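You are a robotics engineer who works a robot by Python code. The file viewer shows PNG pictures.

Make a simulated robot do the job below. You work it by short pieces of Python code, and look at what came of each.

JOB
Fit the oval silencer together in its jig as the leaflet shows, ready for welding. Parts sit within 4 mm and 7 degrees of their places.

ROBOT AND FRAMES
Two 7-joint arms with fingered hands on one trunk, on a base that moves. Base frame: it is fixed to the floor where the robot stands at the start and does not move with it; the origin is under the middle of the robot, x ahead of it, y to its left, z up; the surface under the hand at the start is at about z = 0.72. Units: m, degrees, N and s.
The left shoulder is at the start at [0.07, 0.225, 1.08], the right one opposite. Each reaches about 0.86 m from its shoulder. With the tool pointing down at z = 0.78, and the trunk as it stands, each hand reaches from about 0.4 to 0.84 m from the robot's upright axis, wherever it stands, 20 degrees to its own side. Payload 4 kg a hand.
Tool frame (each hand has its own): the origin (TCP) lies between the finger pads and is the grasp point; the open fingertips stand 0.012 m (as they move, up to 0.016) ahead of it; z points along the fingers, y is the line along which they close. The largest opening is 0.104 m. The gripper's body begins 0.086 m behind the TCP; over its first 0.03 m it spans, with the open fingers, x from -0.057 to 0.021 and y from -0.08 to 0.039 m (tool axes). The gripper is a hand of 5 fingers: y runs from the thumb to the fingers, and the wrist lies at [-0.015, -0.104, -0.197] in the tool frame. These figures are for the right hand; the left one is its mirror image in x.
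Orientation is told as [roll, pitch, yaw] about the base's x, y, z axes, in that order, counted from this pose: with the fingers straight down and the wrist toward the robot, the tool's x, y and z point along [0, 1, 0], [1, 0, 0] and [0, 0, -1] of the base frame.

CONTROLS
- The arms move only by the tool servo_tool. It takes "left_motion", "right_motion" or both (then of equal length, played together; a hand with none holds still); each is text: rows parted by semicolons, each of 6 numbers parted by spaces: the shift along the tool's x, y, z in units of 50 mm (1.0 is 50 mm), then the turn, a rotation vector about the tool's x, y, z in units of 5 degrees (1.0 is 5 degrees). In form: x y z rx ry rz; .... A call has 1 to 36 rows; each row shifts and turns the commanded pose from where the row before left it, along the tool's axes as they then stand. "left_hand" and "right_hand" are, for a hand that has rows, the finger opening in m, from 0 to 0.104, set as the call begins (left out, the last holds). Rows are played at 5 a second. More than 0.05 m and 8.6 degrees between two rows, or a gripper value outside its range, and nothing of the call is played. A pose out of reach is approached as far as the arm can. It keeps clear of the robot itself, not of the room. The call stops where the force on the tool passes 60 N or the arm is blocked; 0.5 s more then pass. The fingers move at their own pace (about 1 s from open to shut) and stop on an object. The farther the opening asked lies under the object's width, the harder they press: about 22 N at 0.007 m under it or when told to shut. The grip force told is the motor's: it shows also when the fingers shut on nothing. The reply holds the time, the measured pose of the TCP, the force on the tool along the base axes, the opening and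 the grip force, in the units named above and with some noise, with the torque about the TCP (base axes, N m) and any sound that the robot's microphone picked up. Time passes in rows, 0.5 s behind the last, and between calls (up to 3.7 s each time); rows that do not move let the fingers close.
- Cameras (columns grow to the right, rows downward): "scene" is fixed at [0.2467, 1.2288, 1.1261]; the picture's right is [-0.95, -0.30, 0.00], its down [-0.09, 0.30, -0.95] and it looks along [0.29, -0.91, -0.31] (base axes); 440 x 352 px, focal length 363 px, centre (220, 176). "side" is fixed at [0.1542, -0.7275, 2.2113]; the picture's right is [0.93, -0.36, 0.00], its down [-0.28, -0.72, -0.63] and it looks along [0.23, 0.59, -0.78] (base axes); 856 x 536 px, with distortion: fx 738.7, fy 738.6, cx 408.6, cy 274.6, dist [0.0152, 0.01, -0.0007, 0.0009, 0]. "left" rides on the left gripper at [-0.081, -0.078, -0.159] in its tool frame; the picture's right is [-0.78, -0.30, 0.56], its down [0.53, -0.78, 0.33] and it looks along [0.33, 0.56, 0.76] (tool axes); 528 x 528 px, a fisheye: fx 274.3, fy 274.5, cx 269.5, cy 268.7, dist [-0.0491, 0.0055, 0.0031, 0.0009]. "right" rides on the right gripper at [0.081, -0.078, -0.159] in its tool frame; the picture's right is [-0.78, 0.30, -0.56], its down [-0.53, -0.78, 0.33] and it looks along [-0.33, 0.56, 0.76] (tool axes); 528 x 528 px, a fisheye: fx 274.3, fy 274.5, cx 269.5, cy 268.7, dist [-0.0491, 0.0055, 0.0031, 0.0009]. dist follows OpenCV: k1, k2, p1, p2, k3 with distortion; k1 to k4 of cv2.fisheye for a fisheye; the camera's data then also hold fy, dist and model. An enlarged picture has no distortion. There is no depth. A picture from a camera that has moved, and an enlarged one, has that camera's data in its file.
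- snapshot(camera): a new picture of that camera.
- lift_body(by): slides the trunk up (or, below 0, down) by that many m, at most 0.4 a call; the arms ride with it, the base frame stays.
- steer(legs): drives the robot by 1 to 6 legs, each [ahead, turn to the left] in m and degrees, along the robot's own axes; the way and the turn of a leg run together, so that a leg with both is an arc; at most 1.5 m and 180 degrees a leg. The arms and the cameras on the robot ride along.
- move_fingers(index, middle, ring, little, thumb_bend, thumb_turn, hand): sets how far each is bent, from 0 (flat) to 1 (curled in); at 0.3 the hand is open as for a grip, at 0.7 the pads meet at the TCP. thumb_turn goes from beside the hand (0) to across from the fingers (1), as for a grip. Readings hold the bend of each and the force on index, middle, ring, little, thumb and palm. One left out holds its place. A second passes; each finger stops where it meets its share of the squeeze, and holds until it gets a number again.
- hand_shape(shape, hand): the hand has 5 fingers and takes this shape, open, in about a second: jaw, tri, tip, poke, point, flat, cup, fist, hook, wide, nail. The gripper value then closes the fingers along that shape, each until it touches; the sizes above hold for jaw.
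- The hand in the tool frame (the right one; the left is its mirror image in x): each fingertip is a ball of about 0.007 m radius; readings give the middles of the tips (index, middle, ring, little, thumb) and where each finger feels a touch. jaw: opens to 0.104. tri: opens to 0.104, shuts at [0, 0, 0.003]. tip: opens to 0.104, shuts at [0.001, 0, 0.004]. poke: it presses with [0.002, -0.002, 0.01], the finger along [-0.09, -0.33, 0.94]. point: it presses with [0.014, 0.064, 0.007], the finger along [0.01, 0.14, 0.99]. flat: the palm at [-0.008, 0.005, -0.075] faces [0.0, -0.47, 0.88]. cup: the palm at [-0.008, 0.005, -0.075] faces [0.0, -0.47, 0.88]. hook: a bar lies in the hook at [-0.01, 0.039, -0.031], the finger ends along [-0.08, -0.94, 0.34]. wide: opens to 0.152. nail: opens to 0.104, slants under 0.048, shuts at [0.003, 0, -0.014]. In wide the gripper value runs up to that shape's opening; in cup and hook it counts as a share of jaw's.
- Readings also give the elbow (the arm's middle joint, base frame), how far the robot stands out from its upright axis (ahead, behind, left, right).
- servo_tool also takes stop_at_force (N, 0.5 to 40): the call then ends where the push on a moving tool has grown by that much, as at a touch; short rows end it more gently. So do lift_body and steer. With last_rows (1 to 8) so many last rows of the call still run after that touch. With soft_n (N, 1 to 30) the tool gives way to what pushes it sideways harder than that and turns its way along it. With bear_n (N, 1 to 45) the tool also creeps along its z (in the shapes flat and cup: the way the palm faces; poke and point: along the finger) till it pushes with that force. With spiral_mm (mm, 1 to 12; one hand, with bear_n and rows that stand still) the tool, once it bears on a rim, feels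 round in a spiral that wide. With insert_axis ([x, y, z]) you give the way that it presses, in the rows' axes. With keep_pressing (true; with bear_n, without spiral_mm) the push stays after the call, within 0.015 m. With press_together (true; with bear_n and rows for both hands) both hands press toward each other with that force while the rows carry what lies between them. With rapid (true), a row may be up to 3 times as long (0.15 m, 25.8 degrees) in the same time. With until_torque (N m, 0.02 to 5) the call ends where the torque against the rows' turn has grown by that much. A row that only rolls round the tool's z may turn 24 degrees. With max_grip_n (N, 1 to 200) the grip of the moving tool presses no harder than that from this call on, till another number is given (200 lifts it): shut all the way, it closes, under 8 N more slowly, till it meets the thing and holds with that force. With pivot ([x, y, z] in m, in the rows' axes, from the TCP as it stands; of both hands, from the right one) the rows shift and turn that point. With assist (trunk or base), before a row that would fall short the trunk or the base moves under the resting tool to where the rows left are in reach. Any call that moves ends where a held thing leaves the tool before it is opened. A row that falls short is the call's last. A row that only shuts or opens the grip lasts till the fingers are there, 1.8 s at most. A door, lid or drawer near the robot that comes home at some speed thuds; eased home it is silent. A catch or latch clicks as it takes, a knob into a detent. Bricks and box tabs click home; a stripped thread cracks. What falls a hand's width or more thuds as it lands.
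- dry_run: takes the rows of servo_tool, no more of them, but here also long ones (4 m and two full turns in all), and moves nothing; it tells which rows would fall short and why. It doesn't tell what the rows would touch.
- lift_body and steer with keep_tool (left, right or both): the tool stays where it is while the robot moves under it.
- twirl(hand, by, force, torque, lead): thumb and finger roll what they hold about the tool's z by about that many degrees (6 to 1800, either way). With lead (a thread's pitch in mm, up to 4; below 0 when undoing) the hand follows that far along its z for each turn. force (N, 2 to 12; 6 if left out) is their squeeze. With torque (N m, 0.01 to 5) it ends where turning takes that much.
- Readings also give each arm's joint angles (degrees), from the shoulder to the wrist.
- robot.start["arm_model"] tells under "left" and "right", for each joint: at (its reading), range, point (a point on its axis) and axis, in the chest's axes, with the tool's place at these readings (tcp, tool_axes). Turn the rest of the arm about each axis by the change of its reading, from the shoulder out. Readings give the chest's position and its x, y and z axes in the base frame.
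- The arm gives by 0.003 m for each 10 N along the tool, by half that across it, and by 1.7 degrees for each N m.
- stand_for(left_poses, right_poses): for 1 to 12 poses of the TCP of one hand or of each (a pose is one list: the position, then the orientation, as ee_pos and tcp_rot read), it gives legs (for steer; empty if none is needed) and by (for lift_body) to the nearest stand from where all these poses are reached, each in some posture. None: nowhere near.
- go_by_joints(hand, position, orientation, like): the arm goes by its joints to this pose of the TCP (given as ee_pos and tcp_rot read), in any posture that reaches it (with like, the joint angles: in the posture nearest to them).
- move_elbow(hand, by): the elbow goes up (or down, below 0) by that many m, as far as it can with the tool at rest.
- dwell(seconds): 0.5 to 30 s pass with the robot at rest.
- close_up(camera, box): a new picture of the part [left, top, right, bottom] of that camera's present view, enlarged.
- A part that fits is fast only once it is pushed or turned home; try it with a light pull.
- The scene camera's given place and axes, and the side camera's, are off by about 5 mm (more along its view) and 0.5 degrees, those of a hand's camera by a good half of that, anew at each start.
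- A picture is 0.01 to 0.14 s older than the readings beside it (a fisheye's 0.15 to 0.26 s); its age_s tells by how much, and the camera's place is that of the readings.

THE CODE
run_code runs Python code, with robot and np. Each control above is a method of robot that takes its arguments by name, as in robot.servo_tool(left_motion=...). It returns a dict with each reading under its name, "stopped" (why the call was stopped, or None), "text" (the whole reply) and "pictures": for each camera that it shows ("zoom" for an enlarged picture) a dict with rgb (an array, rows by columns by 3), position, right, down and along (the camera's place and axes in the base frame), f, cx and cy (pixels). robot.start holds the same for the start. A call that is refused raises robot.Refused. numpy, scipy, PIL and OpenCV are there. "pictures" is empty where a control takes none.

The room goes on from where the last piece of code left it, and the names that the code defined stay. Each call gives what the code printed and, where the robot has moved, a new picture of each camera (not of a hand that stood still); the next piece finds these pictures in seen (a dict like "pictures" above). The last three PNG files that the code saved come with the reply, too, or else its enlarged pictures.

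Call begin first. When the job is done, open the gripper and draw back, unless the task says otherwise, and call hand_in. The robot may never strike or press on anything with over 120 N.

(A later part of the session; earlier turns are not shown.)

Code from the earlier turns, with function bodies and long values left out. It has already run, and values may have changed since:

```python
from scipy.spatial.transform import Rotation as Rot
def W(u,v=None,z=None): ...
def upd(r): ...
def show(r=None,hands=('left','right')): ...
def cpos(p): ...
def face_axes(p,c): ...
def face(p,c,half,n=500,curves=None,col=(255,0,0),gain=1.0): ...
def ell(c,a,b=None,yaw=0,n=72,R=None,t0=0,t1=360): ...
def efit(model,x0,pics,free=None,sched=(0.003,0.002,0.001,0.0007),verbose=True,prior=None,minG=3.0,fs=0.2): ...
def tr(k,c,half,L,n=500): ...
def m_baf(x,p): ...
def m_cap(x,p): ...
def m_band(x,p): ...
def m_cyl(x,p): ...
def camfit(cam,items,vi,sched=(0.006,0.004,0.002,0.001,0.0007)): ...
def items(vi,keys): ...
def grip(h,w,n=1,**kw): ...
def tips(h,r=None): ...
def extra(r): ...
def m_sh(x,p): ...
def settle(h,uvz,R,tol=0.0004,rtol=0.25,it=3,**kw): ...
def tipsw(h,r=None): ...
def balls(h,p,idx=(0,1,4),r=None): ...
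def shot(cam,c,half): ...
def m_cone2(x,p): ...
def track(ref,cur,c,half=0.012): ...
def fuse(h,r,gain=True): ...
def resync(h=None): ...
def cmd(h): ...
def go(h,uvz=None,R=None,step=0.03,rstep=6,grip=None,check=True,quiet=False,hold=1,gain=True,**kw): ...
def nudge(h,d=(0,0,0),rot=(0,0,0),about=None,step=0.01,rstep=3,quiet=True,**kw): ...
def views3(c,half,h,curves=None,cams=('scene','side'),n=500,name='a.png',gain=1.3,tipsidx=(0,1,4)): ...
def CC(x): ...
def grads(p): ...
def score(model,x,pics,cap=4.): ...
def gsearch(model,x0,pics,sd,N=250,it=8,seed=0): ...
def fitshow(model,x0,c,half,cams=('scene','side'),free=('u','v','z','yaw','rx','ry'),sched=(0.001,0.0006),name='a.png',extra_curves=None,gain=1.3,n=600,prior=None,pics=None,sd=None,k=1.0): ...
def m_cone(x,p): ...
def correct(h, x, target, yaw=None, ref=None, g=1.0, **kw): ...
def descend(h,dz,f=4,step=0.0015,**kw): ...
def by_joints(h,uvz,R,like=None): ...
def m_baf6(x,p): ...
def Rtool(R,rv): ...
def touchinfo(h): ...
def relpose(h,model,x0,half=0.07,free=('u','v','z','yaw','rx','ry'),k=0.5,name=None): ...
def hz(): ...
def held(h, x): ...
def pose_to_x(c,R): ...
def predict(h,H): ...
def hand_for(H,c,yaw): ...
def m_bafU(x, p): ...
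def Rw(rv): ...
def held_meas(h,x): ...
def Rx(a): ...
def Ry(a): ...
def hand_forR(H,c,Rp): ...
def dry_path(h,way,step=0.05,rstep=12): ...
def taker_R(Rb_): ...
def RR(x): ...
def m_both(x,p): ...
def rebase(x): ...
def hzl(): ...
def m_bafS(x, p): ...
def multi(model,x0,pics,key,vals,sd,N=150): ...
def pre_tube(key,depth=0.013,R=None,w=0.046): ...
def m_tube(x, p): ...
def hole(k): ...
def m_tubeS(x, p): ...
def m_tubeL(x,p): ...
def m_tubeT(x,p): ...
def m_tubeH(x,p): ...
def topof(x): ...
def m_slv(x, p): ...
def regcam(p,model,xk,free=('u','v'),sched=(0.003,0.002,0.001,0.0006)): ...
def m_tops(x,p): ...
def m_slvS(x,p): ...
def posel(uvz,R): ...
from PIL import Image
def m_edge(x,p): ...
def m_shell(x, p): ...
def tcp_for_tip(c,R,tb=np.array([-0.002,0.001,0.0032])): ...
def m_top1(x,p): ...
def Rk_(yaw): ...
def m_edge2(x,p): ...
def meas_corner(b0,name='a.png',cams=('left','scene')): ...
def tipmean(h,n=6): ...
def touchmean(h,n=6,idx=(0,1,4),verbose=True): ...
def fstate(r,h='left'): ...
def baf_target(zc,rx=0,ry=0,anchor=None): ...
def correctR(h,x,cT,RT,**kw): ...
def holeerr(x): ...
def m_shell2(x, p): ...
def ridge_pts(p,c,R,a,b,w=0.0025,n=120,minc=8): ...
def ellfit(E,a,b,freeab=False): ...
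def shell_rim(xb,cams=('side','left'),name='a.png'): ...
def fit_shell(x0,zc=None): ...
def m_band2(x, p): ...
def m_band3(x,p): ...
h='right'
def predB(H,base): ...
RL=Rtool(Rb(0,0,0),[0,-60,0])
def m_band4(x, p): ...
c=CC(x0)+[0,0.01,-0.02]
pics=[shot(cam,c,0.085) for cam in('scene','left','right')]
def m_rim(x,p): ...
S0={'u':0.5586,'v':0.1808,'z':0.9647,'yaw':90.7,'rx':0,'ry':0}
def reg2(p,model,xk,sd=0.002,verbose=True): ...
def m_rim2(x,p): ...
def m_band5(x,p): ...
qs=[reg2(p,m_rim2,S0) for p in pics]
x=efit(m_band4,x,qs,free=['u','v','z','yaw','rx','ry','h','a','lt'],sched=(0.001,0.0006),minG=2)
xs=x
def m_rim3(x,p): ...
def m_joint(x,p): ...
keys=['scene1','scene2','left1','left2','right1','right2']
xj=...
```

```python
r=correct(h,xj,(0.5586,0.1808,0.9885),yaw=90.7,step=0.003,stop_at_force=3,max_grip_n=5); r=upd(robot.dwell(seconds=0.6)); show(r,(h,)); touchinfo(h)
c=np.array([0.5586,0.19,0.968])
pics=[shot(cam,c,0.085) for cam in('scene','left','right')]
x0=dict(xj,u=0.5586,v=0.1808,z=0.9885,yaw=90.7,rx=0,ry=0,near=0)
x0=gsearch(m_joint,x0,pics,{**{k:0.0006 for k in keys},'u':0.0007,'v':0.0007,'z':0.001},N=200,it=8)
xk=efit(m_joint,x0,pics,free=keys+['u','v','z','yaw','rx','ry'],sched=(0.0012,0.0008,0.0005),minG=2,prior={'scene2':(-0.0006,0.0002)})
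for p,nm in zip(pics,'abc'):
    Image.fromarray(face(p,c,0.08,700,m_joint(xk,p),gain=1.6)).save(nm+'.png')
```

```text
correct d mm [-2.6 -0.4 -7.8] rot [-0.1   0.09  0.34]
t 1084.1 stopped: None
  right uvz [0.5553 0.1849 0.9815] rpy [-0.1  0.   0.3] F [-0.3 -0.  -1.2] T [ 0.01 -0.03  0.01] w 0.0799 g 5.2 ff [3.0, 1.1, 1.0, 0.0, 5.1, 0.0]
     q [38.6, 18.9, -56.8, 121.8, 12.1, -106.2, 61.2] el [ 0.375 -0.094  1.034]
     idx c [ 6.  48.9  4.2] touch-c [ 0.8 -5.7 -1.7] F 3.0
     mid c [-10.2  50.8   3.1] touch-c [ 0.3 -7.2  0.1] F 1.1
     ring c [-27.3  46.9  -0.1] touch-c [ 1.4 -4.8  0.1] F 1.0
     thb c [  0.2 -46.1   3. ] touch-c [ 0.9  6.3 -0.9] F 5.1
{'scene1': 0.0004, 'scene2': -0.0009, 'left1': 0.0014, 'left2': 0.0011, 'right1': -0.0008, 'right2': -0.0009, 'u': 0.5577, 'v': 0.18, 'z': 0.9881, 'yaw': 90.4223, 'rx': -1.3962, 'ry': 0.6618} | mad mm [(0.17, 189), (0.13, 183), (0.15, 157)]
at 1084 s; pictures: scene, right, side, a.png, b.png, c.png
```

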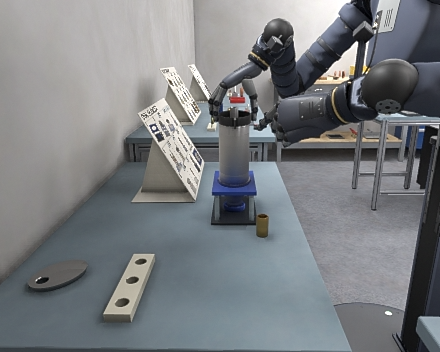

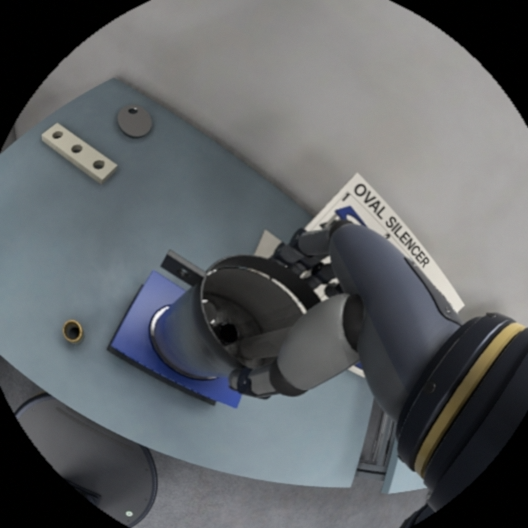

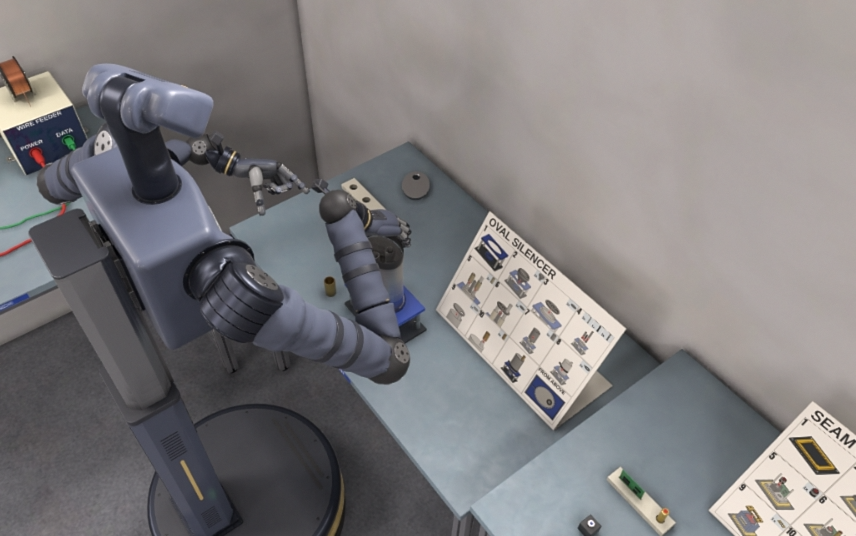

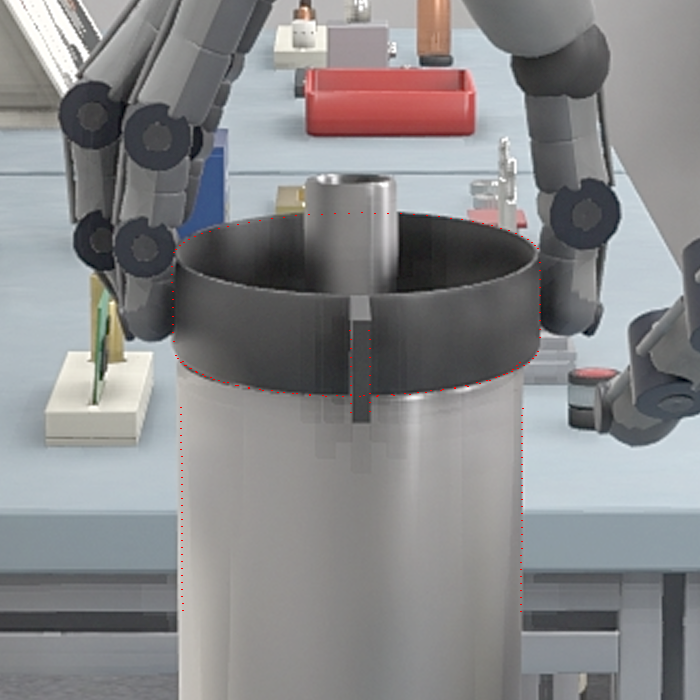

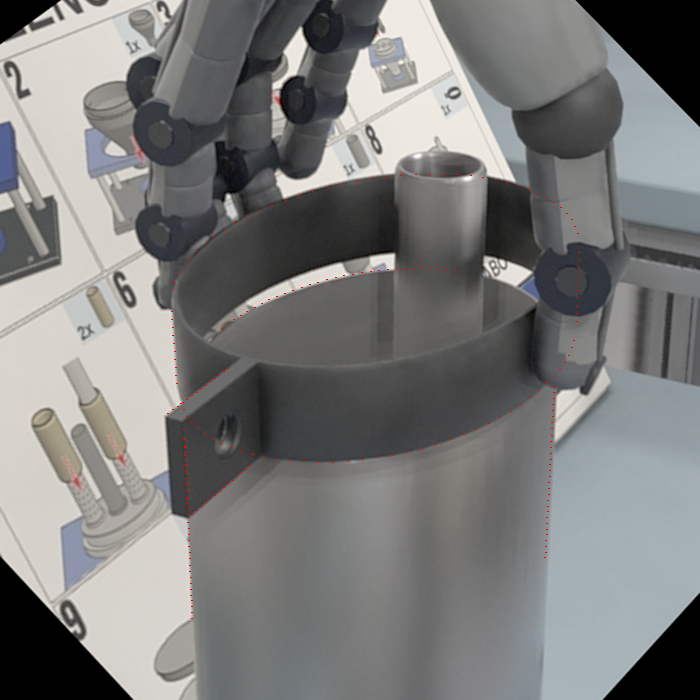

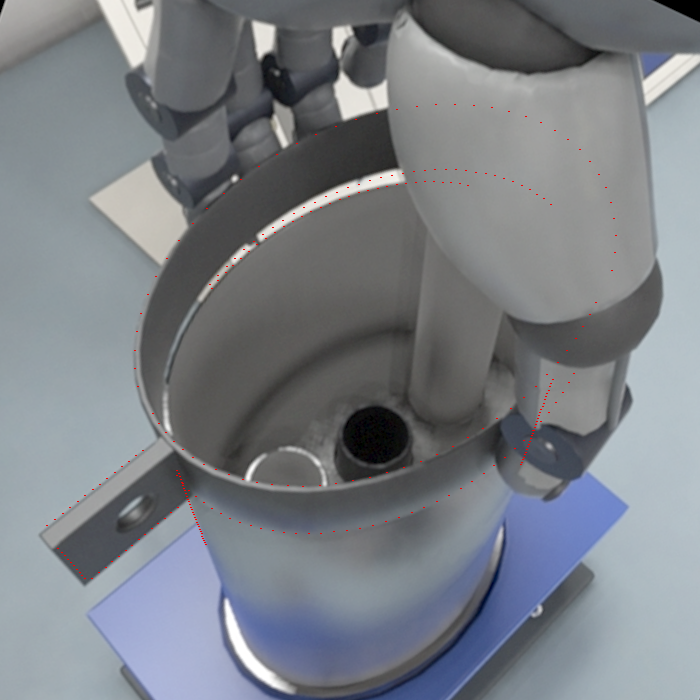

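```python
xk2=dict(xk,u=0.5574)
r=correct(h,xk2,(0.5586,0.1808,0.9885),yaw=90.7,step=0.002,stop_at_force=2)
st=descend(h,0.010,f=1.5,step=0.001); touchinfo(h)
pics=[shot(cam,c,0.085) for cam in('scene','left','right')]
for p,nm in zip(pics,'abc'):
    Image.fromarray(face(p,c,0.08,700,None,gain=1.6)).save(nm+'.png')
```

```text
correct d mm [1.2 0.8 0.4] rot [ 1.4  -0.66  0.28]
stopped: None
t 1090.0 stopped: None
  right uvz [0.5572 0.1848 0.9728] rpy [ 1.4 -0.5  0.8] F [-0.  -0.4 -0.9] T [-0.01  0.    0.  ] w 0.0822 g 5.1 ff [2.7, 1.4, 0.9, 0.0, 4.6, 0.0]
     q [37.7, 20.3, -57.4, 121.6, 12.0, -102.8, 62.1] el [ 0.371 -0.101  1.033]
     idx c [ 6.  48.9  4.2] touch-c [-1.1 -5.2 -1. ] F 2.7
     mid c [-10.2  50.8   3.1] touch-c [-1.  -6.3 -0.5] F 1.4
     ring c [-27.3  46.9  -0.1] touch-c [ 0.9 -6.1  0.2] F 0.9
     thb c [  1.2 -45.8   3.3] touch-c [-1.1  6.1  0.3] F 4.6
at 1090 s; pictures: scene, right, side, a.png, b.png, c.png
```

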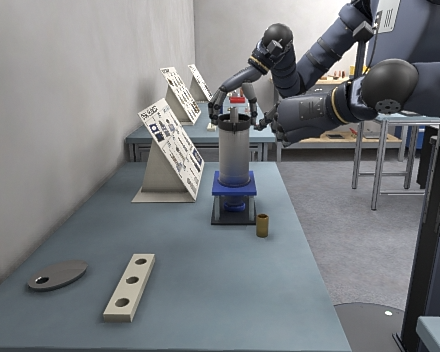

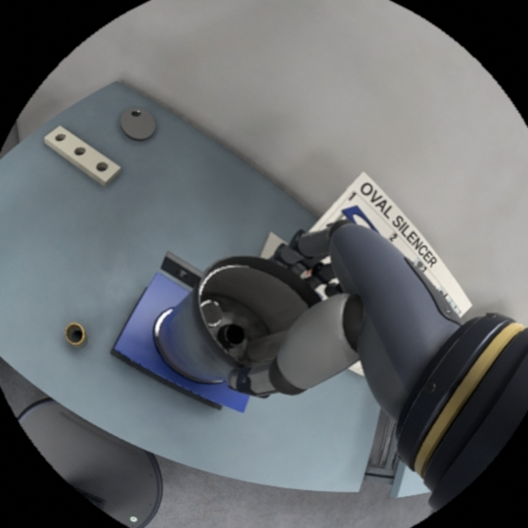

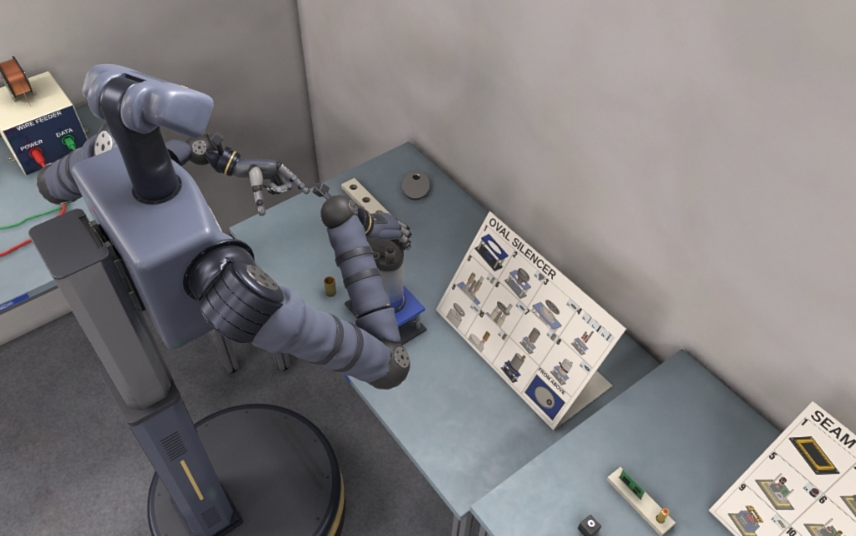

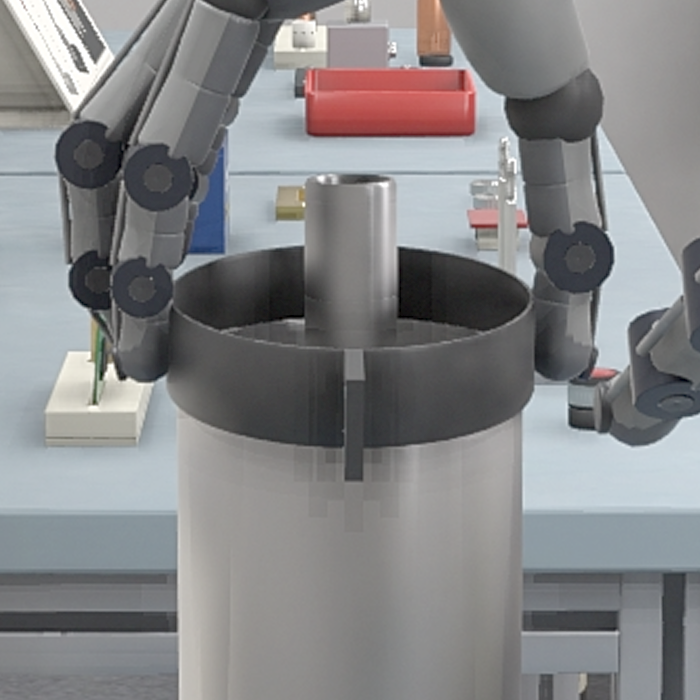

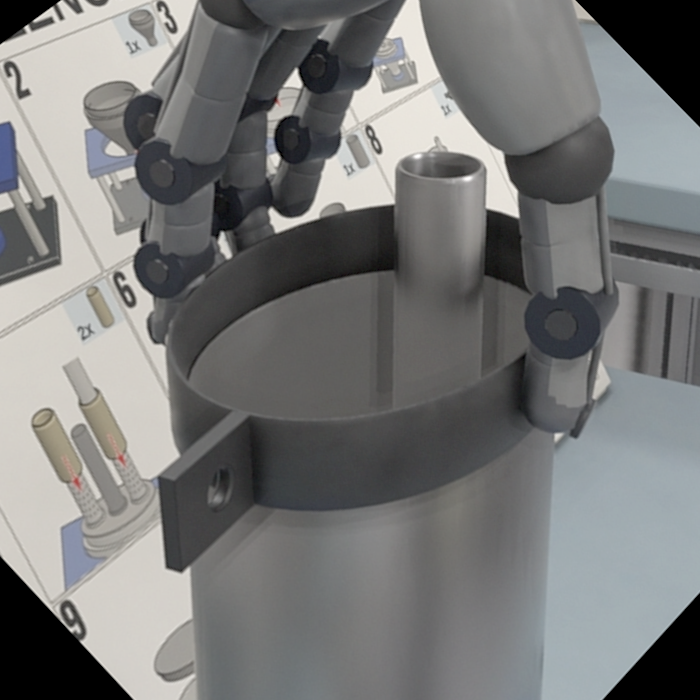

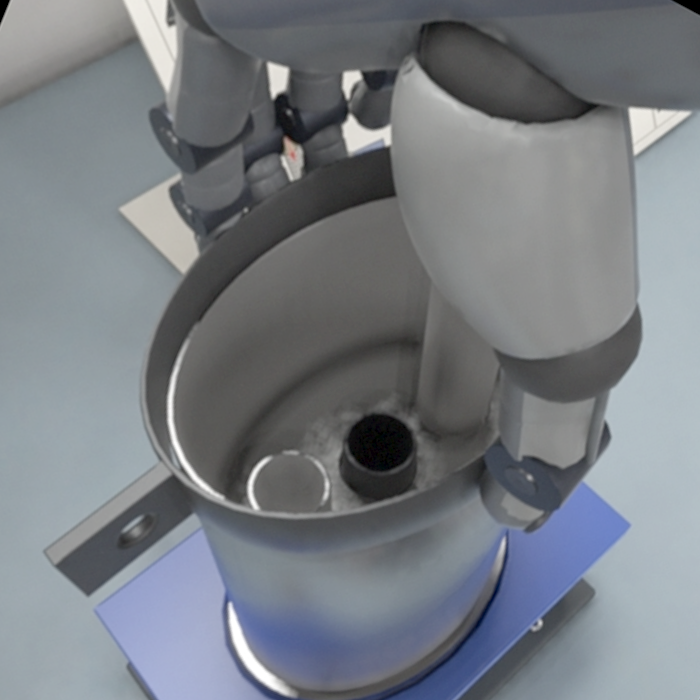

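```python
x0=dict(xk,u=0.5586,v=0.1808,z=0.9785,yaw=90.7,rx=-3,ry=0,near=0,s0=0.02)
x0=gsearch(m_joint,x0,pics,{**{k:0.0005 for k in keys},'u':0.0007,'v':0.0007,'z':0.001,'rx':1.2,'ry':0.5},N=250,it=9)
xk=efit(m_joint,x0,pics,free=keys+['u','v','z','yaw','rx','ry'],sched=(0.0012,0.0008,0.0005),minG=2,prior={'scene2':(-0.0006,0.0002)})
for p,nm in zip(pics,'abc'):
    Image.fromarray(face(p,c,0.08,700,m_joint(xk,p),gain=1.6)).save(nm+'.png')
```

```text
{'scene1': 0.0005, 'scene2': -0.0006, 'left1': 0.0018, 'left2': 0.0015, 'right1': 0.0009, 'right2': 0.0004, 'u': 0.559, 'v': 0.1818, 'z': 0.979, 'yaw': 90.4531, 'rx': -3.2907, 'ry': -0.3974} | mad mm [(0.12, 173), (0.09, 175), (0.19, 143)]
at 1090 s; pictures: a.png, b.png, c.png
```

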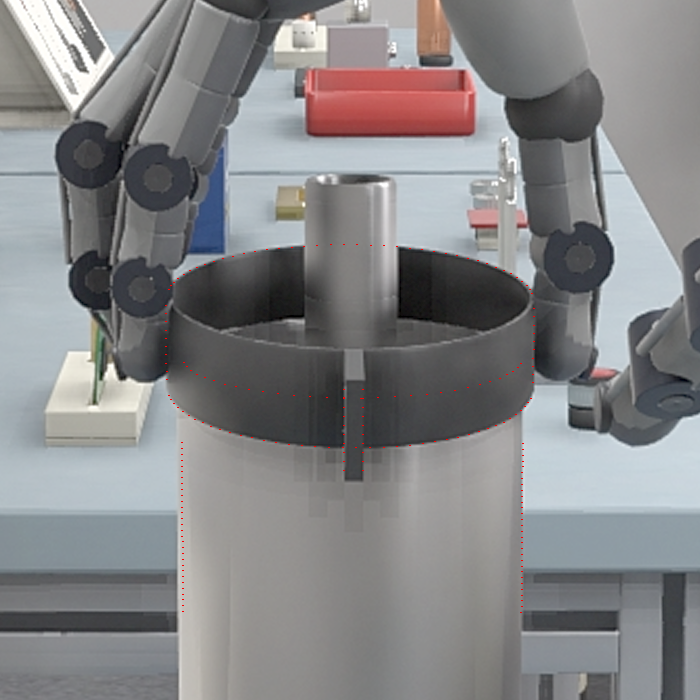

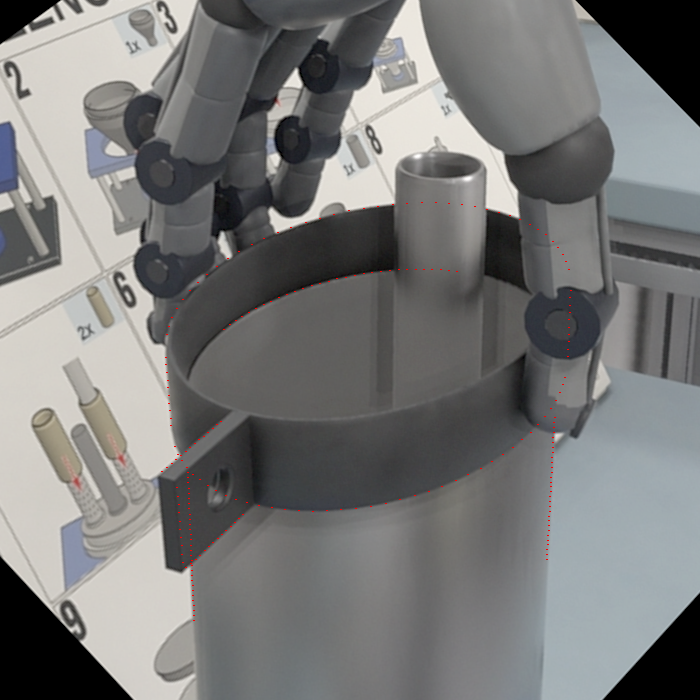

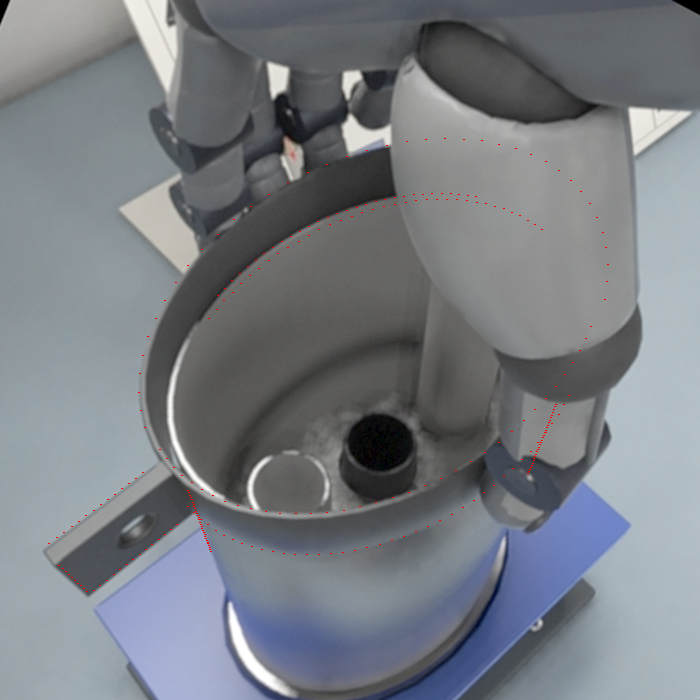

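```python
r=correct(h,xk,(0.5586,0.1808,0.977),yaw=90.7,step=0.002,rstep=1,stop_at_force=2); print(r['stopped'])
st=descend(h,0.012,f=1.5,step=0.0015); touchinfo(h)
c=np.array([0.5586,0.195,0.96])
pics=[shot(cam,c,0.085) for cam in('scene','left','right')]
x0=dict(xk,u=0.5586,v=0.1808,z=0.965,yaw=90.7,rx=-1.5,ry=0,near=0,s0=0.028)
x0=gsearch(m_joint,x0,pics,{**{k:0.0005 for k in keys},'u':0.0007,'v':0.0007,'z':0.001,'rx':1.5,'ry':0.5},N=250,it=9)
xk=efit(m_joint,x0,pics,free=keys+['u','v','z','yaw','rx','ry'],sched=(0.0012,0.0008,0.0005),minG=2,prior={'scene2':(-0.0006,0.0002)})
for p,nm in zip(pics,'abc'):
    Image.fromarray(face(p,c,0.08,700,m_joint(xk,p),gain=1.6)).save(nm+'.png')
```

```text
correct d mm [-0.4 -1.  -2. ] rot [3.29 0.4  0.25]
None
stopped: None
t 1096.0 stopped: None
  right uvz [0.5576 0.1847 0.959 ] rpy [ 4.4 -0.4  0.8] F [-0.2 -0.2 -1.2] T [-0.03 -0.02  0.01] w 0.0822 g 4.7 ff [2.5, 1.3, 1.2, 0.0, 4.8, 0.0]
     q [34.8, 22.1, -56.3, 121.7, 12.1, -97.9, 62.9] el [ 0.353 -0.112  1.029]
     idx c [ 6.6 48.6  4.1] touch-c [-1.7 -5.  -1.3] F 2.5
     mid c [-10.5  50.1   4.3] touch-c [ 0.9 -6.7 -0.2] F 1.3
     ring c [-27.3  46.9  -0.1] touch-c [ 1.3 -4.7  0.6] F 1.2
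     thb c [  0.4 -46.4   2.7] touch-c [-0.8  5.9  0.4] F 4.8
{'scene1': 0.0005, 'scene2': -0.0007, 'left1': 0.0021, 'left2': 0.0012, 'right1': 0.0001, 'right2': 0.0001, 'u': 0.559, 'v': 0.1804, 'z': 0.9652, 'yaw': 90.7255, 'rx': 0.3386, 'ry': -0.3131} | mad mm [(0.13, 194), (0.09, 165), (0.21, 136)]
at 1096 s; pictures: scene, right, side, a.png, b.png, c.png
```

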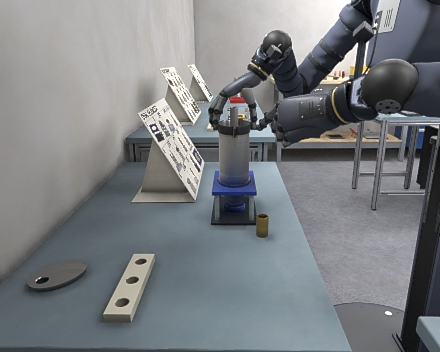

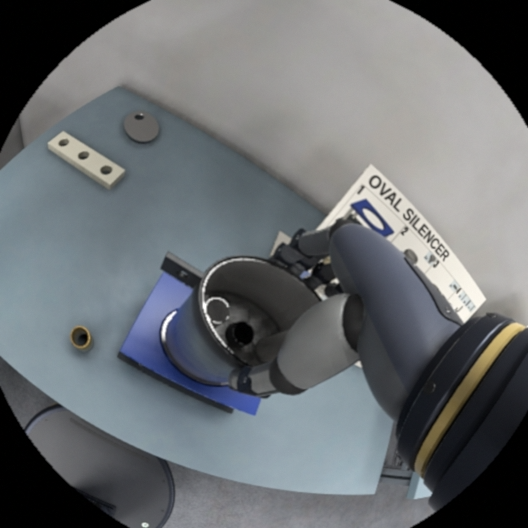

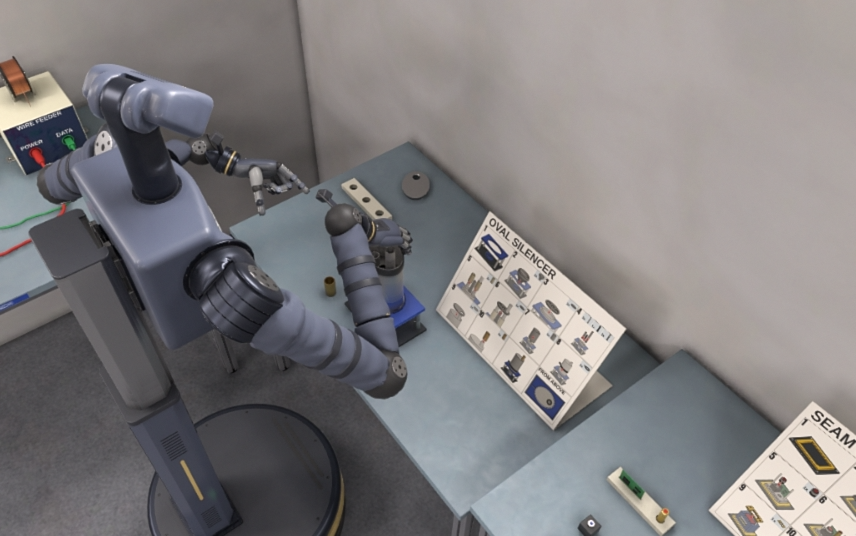

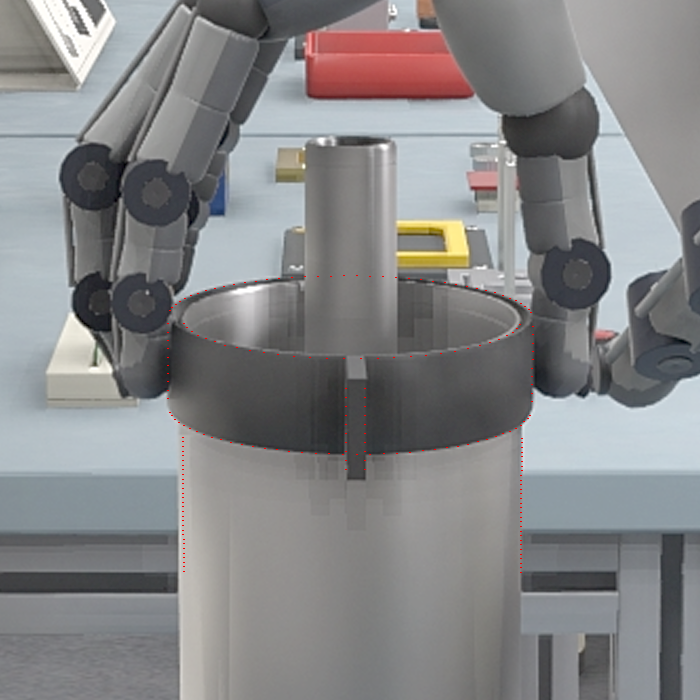

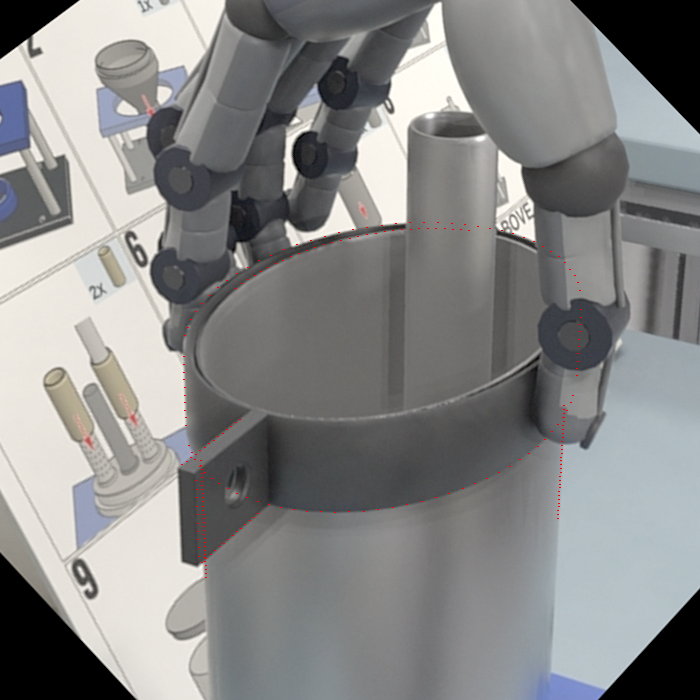

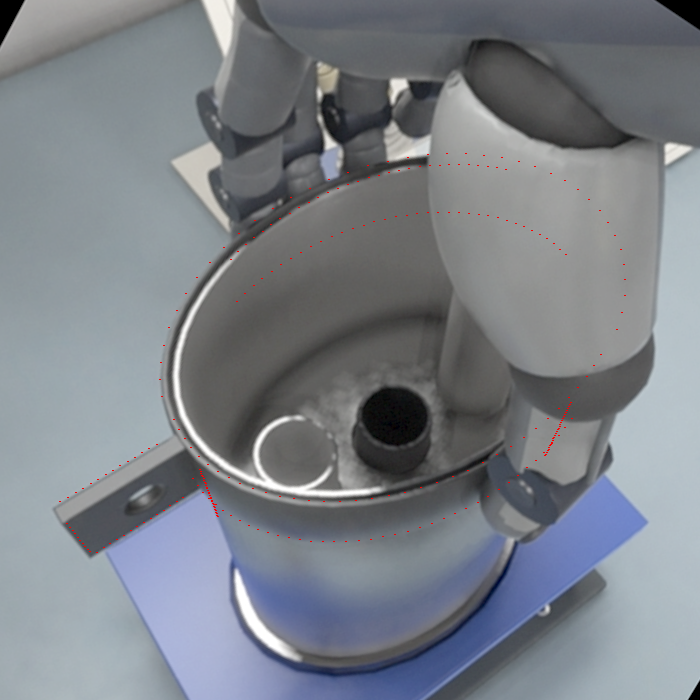

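```python
st=descend(h,0.003,f=1.5,step=0.0015)
xk=dict(xk,z=xk['z']-0.003)
def tabpt(x,dx=0.0135): return CC(x)+RR(x)@np.array([x['a']+dx,0,-x['h']/2])
T=tabpt(xk); print('tab',T)
print(tips('left')*1000)
r=go('left',(0.52,0.33,0.985),RL,step=0.03,grip=0.03,quiet=True,hold=0)
r=go('left',T+[0,0.035,0.008],RL,step=0.012,hold=2,stop_at_force=3)
print(tips('left')*1000); print(tipsw('left'))
c=T+[0,0.01,0]
pics=[shot(cam,c,0.06) for cam in('scene','left','right')]
for p,nm in zip(pics,'abc'):
    Image.fromarray(face(p,c,0.05,700,m_band4(xk,p)+balls('left',p,(0,4))+[ell(T-[0.002,0,0],0.0045,R=Rot.from_euler('y',90,degrees=True).as_matrix(),n=24)],gain=1.6)).save(nm+'.png')
```

```text
stopped: None
t 1099.8 stopped: None
  right uvz [0.557  0.1845 0.9557] rpy [ 4.4 -0.4  0.8] F [-0.2  0.1 -1.3] T [ 0.    0.01 -0.02] w 0.0819 g 5.6 ff [2.6, 0.8, 1.6, 0.0, 4.8, 0.1]
     q [34.5, 22.2, -56.5, 121.4, 11.7, -97.4, 62.9] el [ 0.354 -0.116  1.025]
tab [0.5582 0.2523 0.9518]
[[  0.6  57.6   2.2]
 [  9.4  -4.1 -47.5]
 [ 25.2  -7.3 -54.9]
 [ 36.   -8.2 -60.4]
 [  1.  -58.9   2.1]]
t 1104.2 stopped: None
  left uvz [0.5573 0.2875 0.9588] rpy [-59.9   0.2  -0.3] F [ 0.2 -0.1 -0.6] T [ 0.02  0.03 -0.03] w 0.0319 g 0.0 ff [0.1, 0.0, 0.0, 0.1, 0.0, 0.0]
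     q [-1.1, 29.7, -17.9, 117.1, 56.9, -43.0, 40.8] el [0.182 0.603 0.988]
[[ -0.4  22.6   4.8]
 [  9.1  -3.2 -47.2]
 [ 25.   -6.8 -54.8]
 [ 37.5  -8.6 -62.4]
 [ -0.1 -23.1   3.4]]
[[0.5799 0.2831 0.9567]
 [0.5544 0.3329 0.9746]
 [0.5508 0.3475 0.9647]
 [0.5491 0.3604 0.9577]
 [0.5342 0.2847 0.9573]]
at 1104 s; pictures: scene, right, left, side, a.png, b.png, c.png
```

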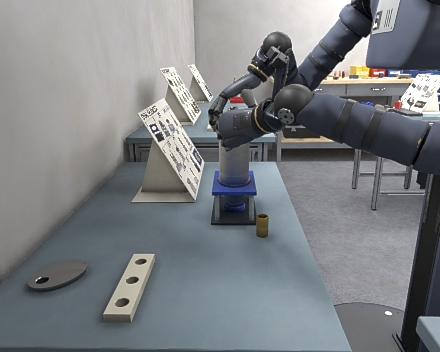

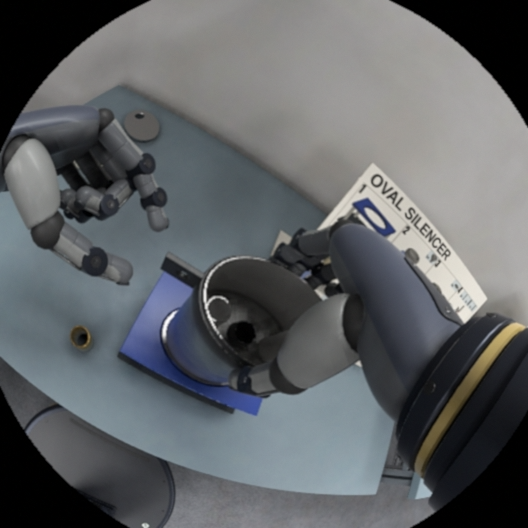

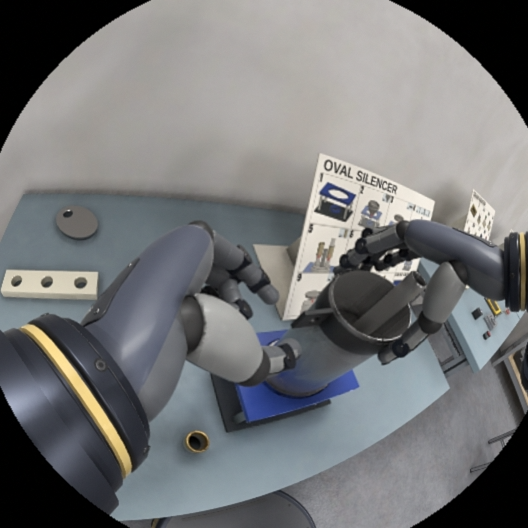

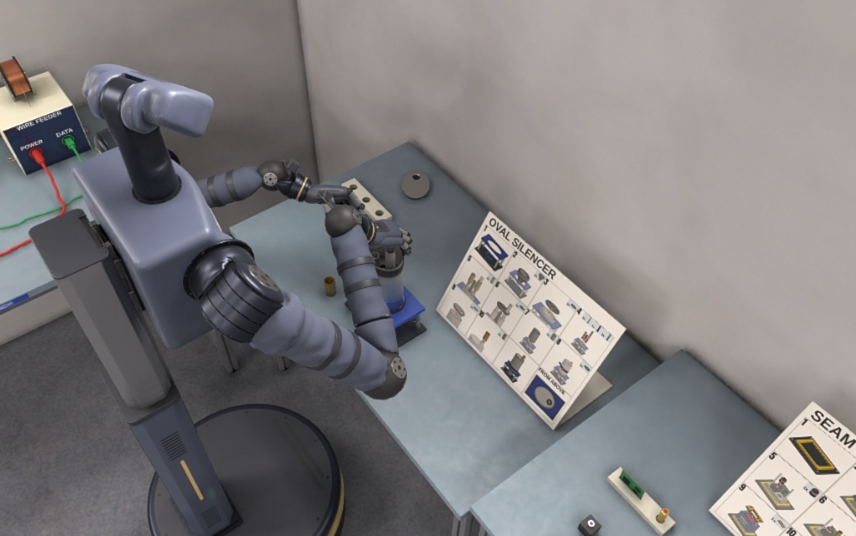

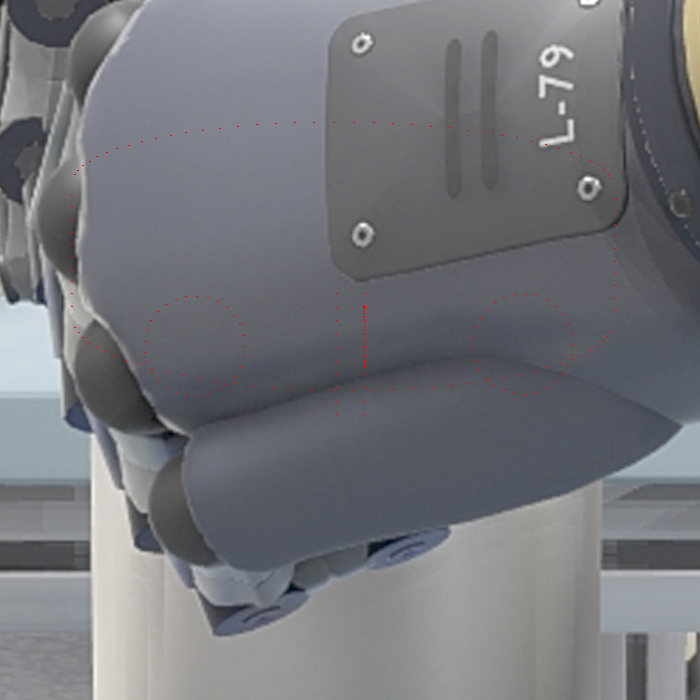

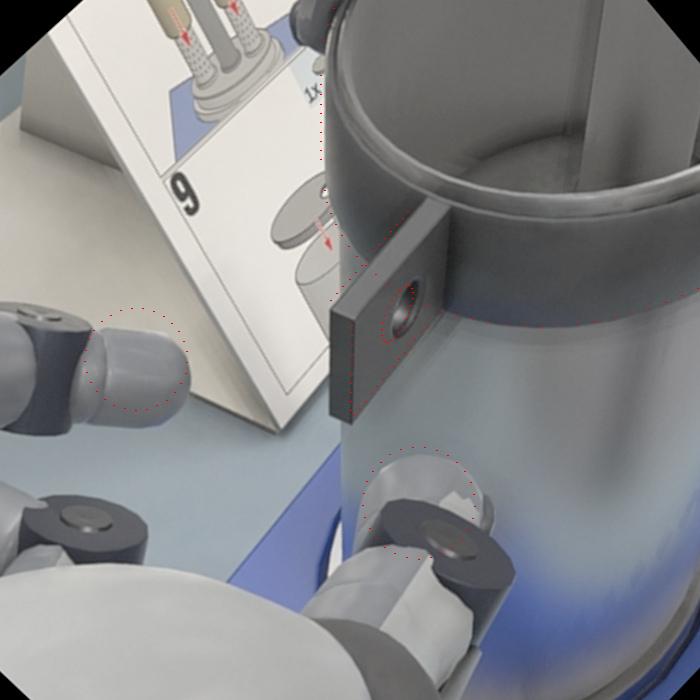

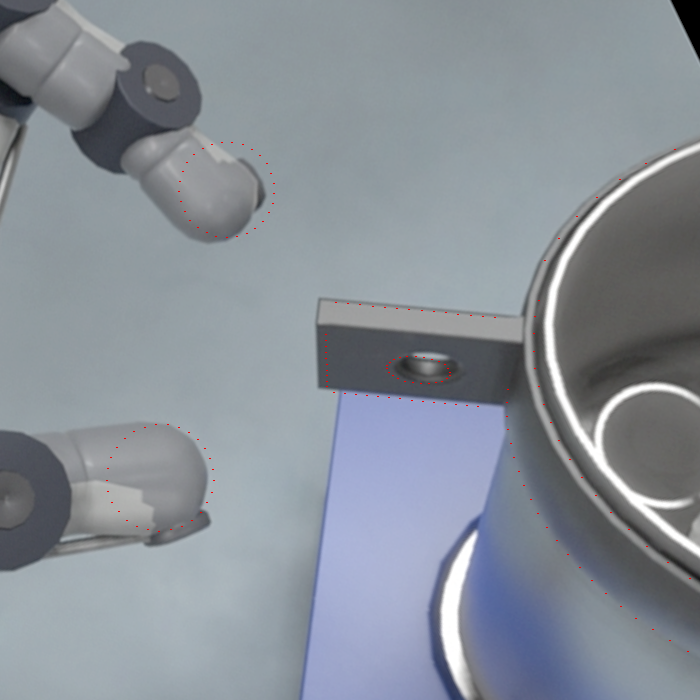

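```python
L='left'
r=go(L,(0.5582,0.2555,0.9555),RL,step=0.005,hold=2,stop_at_force=2,grip=0.016); touchinfo(L)
print(tipsw(L)[[0,4]])
c=T.copy()
pics=[shot(cam,c,0.05) for cam in('left','right','side')]
hl=[ell(T-[0.002,0,0],0.0045,R=Rot.from_euler('y',90,degrees=True).as_matrix(),n=24)]
for p,nm in zip(pics,'abc'):
    Image.fromarray(face(p,c,0.04,600,balls('left',p,(0,4))+hl,gain=1.6)).save(nm+'.png')
show()
```

```text
t 1106.5 stopped: None
  left uvz [0.5573 0.2559 0.9547] rpy [-59.9   0.2  -0.3] F [0.2 0.1 0.4] T [-0.01  0.01 -0.04] w 0.0144 g 0.1 ff [0.0, 0.0, 0.0, 0.1, 0.0, 0.1]
     q [0.0, 24.8, -20.8, 116.6, 50.1, -44.0, 43.3] el [0.188 0.578 0.974]
     idx c [ 0.2 14.8  3.7] touch-c None F 0.0
     mid c [  9.1  -3.2 -47.2] touch-c None F 0.0
     thb c [  0.1 -16.2   3.2] touch-c None F 0.0
[[0.5721 0.2527 0.9526]
 [0.5411 0.2532 0.9531]]
t 1106.5 stopped: None
  left uvz [0.5573 0.2559 0.9547] rpy [-59.9   0.2  -0.3] F [0.2 0.1 0.4] T [-0.01  0.01 -0.04] w 0.0144 g 0.1 ff [0.0, 0.0, 0.0, 0.1, 0.0, 0.1]
     q [0.0, 24.8, -20.8, 116.6, 50.1, -44.0, 43.3] el [0.188 0.578 0.974]
  right uvz [0.5568 0.1844 0.9558] rpy [ 4.4 -0.4  0.8] F [-0.2 -0.  -1.4] T [-0.03 -0.    0.  ] w 0.0818 g 4.8 ff [2.9, 1.0, 1.0, 0.1, 4.7, 0.0]
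     q [34.5, 22.2, -56.5, 121.4, 11.7, -97.4, 62.9] el [ 0.354 -0.116  1.025]
at 1107 s; pictures: scene, left, side, a.png, b.png, c.png
```

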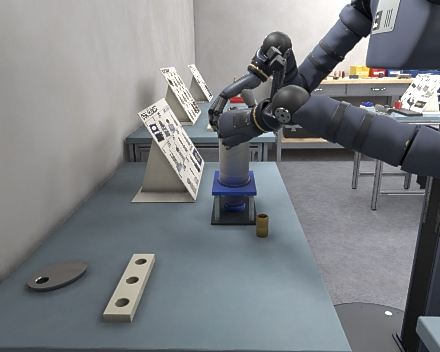

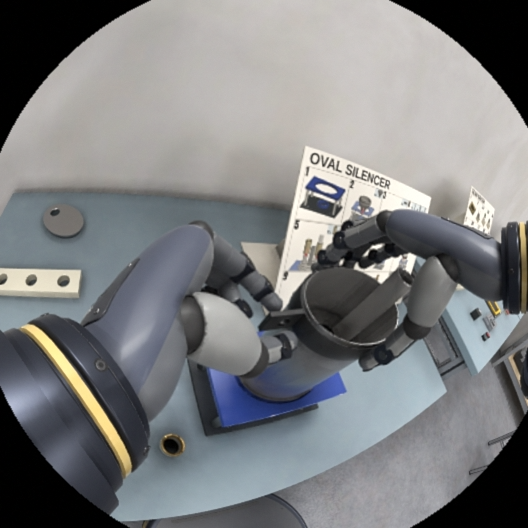

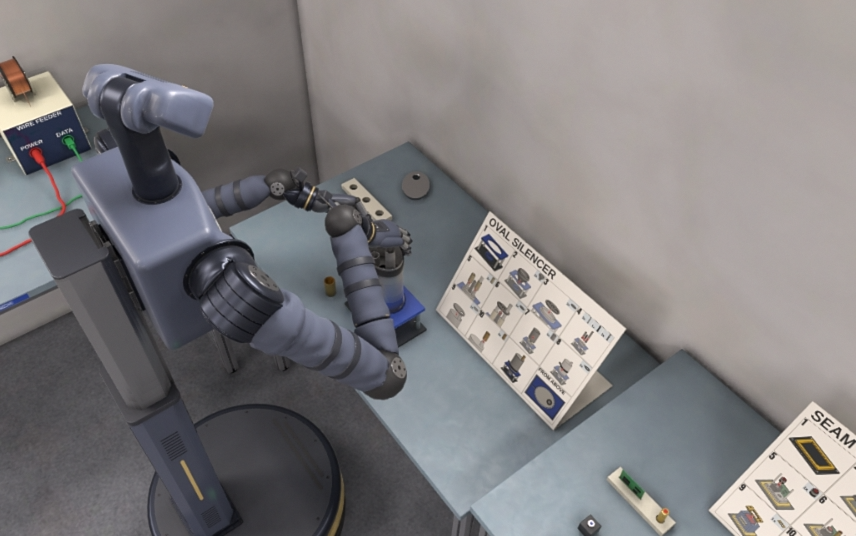

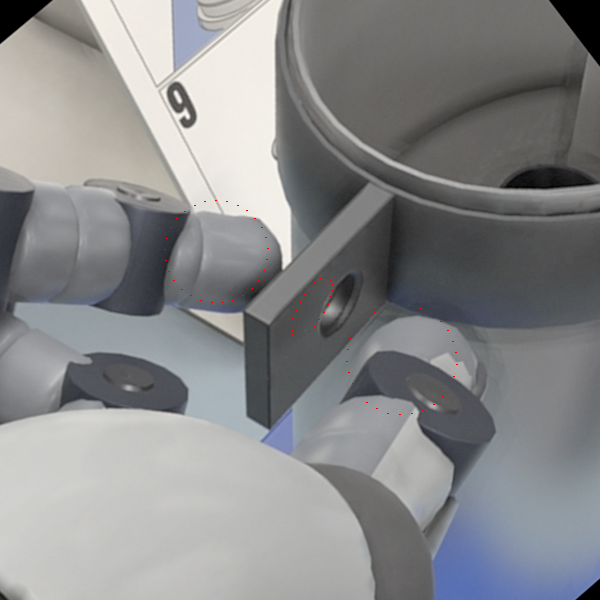

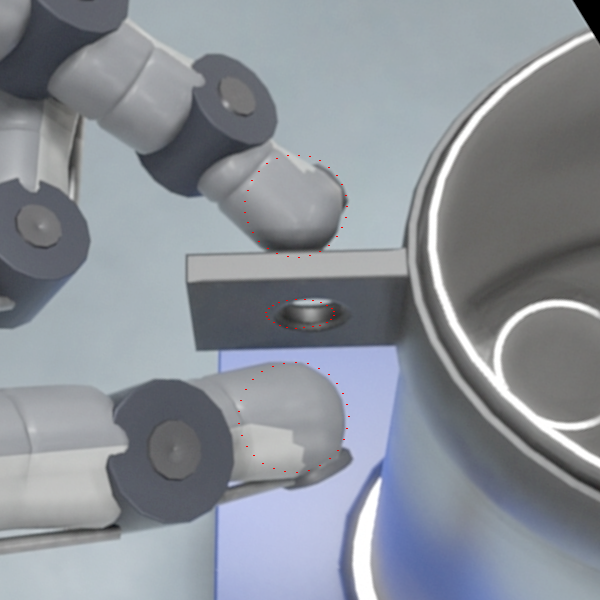

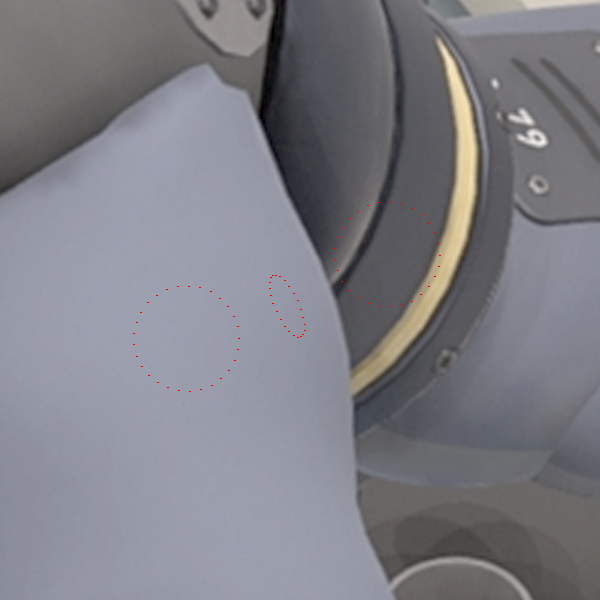

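```python
r=nudge(L,(0.001,-0.0013,0.001),step=0.002,hold=2)
r=grip(L,0.006,n=3,max_grip_n=2); touchinfo(L)
r=grip(L,0.0,n=5,max_grip_n=5); r=upd(robot.dwell(seconds=0.6)); show(); touchinfo(L)
pics=[shot(cam,c,0.05) for cam in('left','right')]
for p,nm in zip(pics,'abc'):
    Image.fromarray(face(p,c,0.04,600,balls('left',p,(0,4)),gain=1.6)).save(nm+'.png')
```

```text
idx c [-1.3  8.5  3.9] touch-c None F 0.1
     mid c [  9.1  -3.2 -47.2] touch-c None F 0.1
     thb c [ -0.5 -10.9   3. ] touch-c None F 0.1
t 1111.5 stopped: None
  left uvz [0.5579 0.2537 0.956 ] rpy [-59.9   0.3  -0.3] F [ 0.2 -0.6 -0.5] T [ 0.   -0.03  0.04] w 0.0 g 2.8 ff [3.8, 0.0, 0.0, 0.1, 3.5, 0.0]
     q [0.2, 24.5, -20.9, 116.6, 49.7, -44.2, 43.6] el [0.188 0.578 0.973]
  right uvz [0.557  0.1845 0.9558] rpy [ 4.5 -0.4  0.7] F [-0.3  0.4 -0.8] T [ 0.02 -0.05  0.01] w 0.0809 g 5.5 ff [2.5, 0.9, 0.9, 0.0, 4.5, 0.1]
     q [34.5, 22.2, -56.5, 121.4, 11.7, -97.4, 63.0] el [ 0.354 -0.116  1.025]
     idx c [-2.1  4.5  5.1] touch-c [-0.6 -2.4 -3.2] F 3.8
     mid c [  9.3  -2.8 -53.8] touch-c None F 0.0
     thb c [-0.3 -7.1  3.4] touch-c [ 0.4  4.8 -3.6] F 3.5
at 1112 s; pictures: scene, left, side, a.png, b.png
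```

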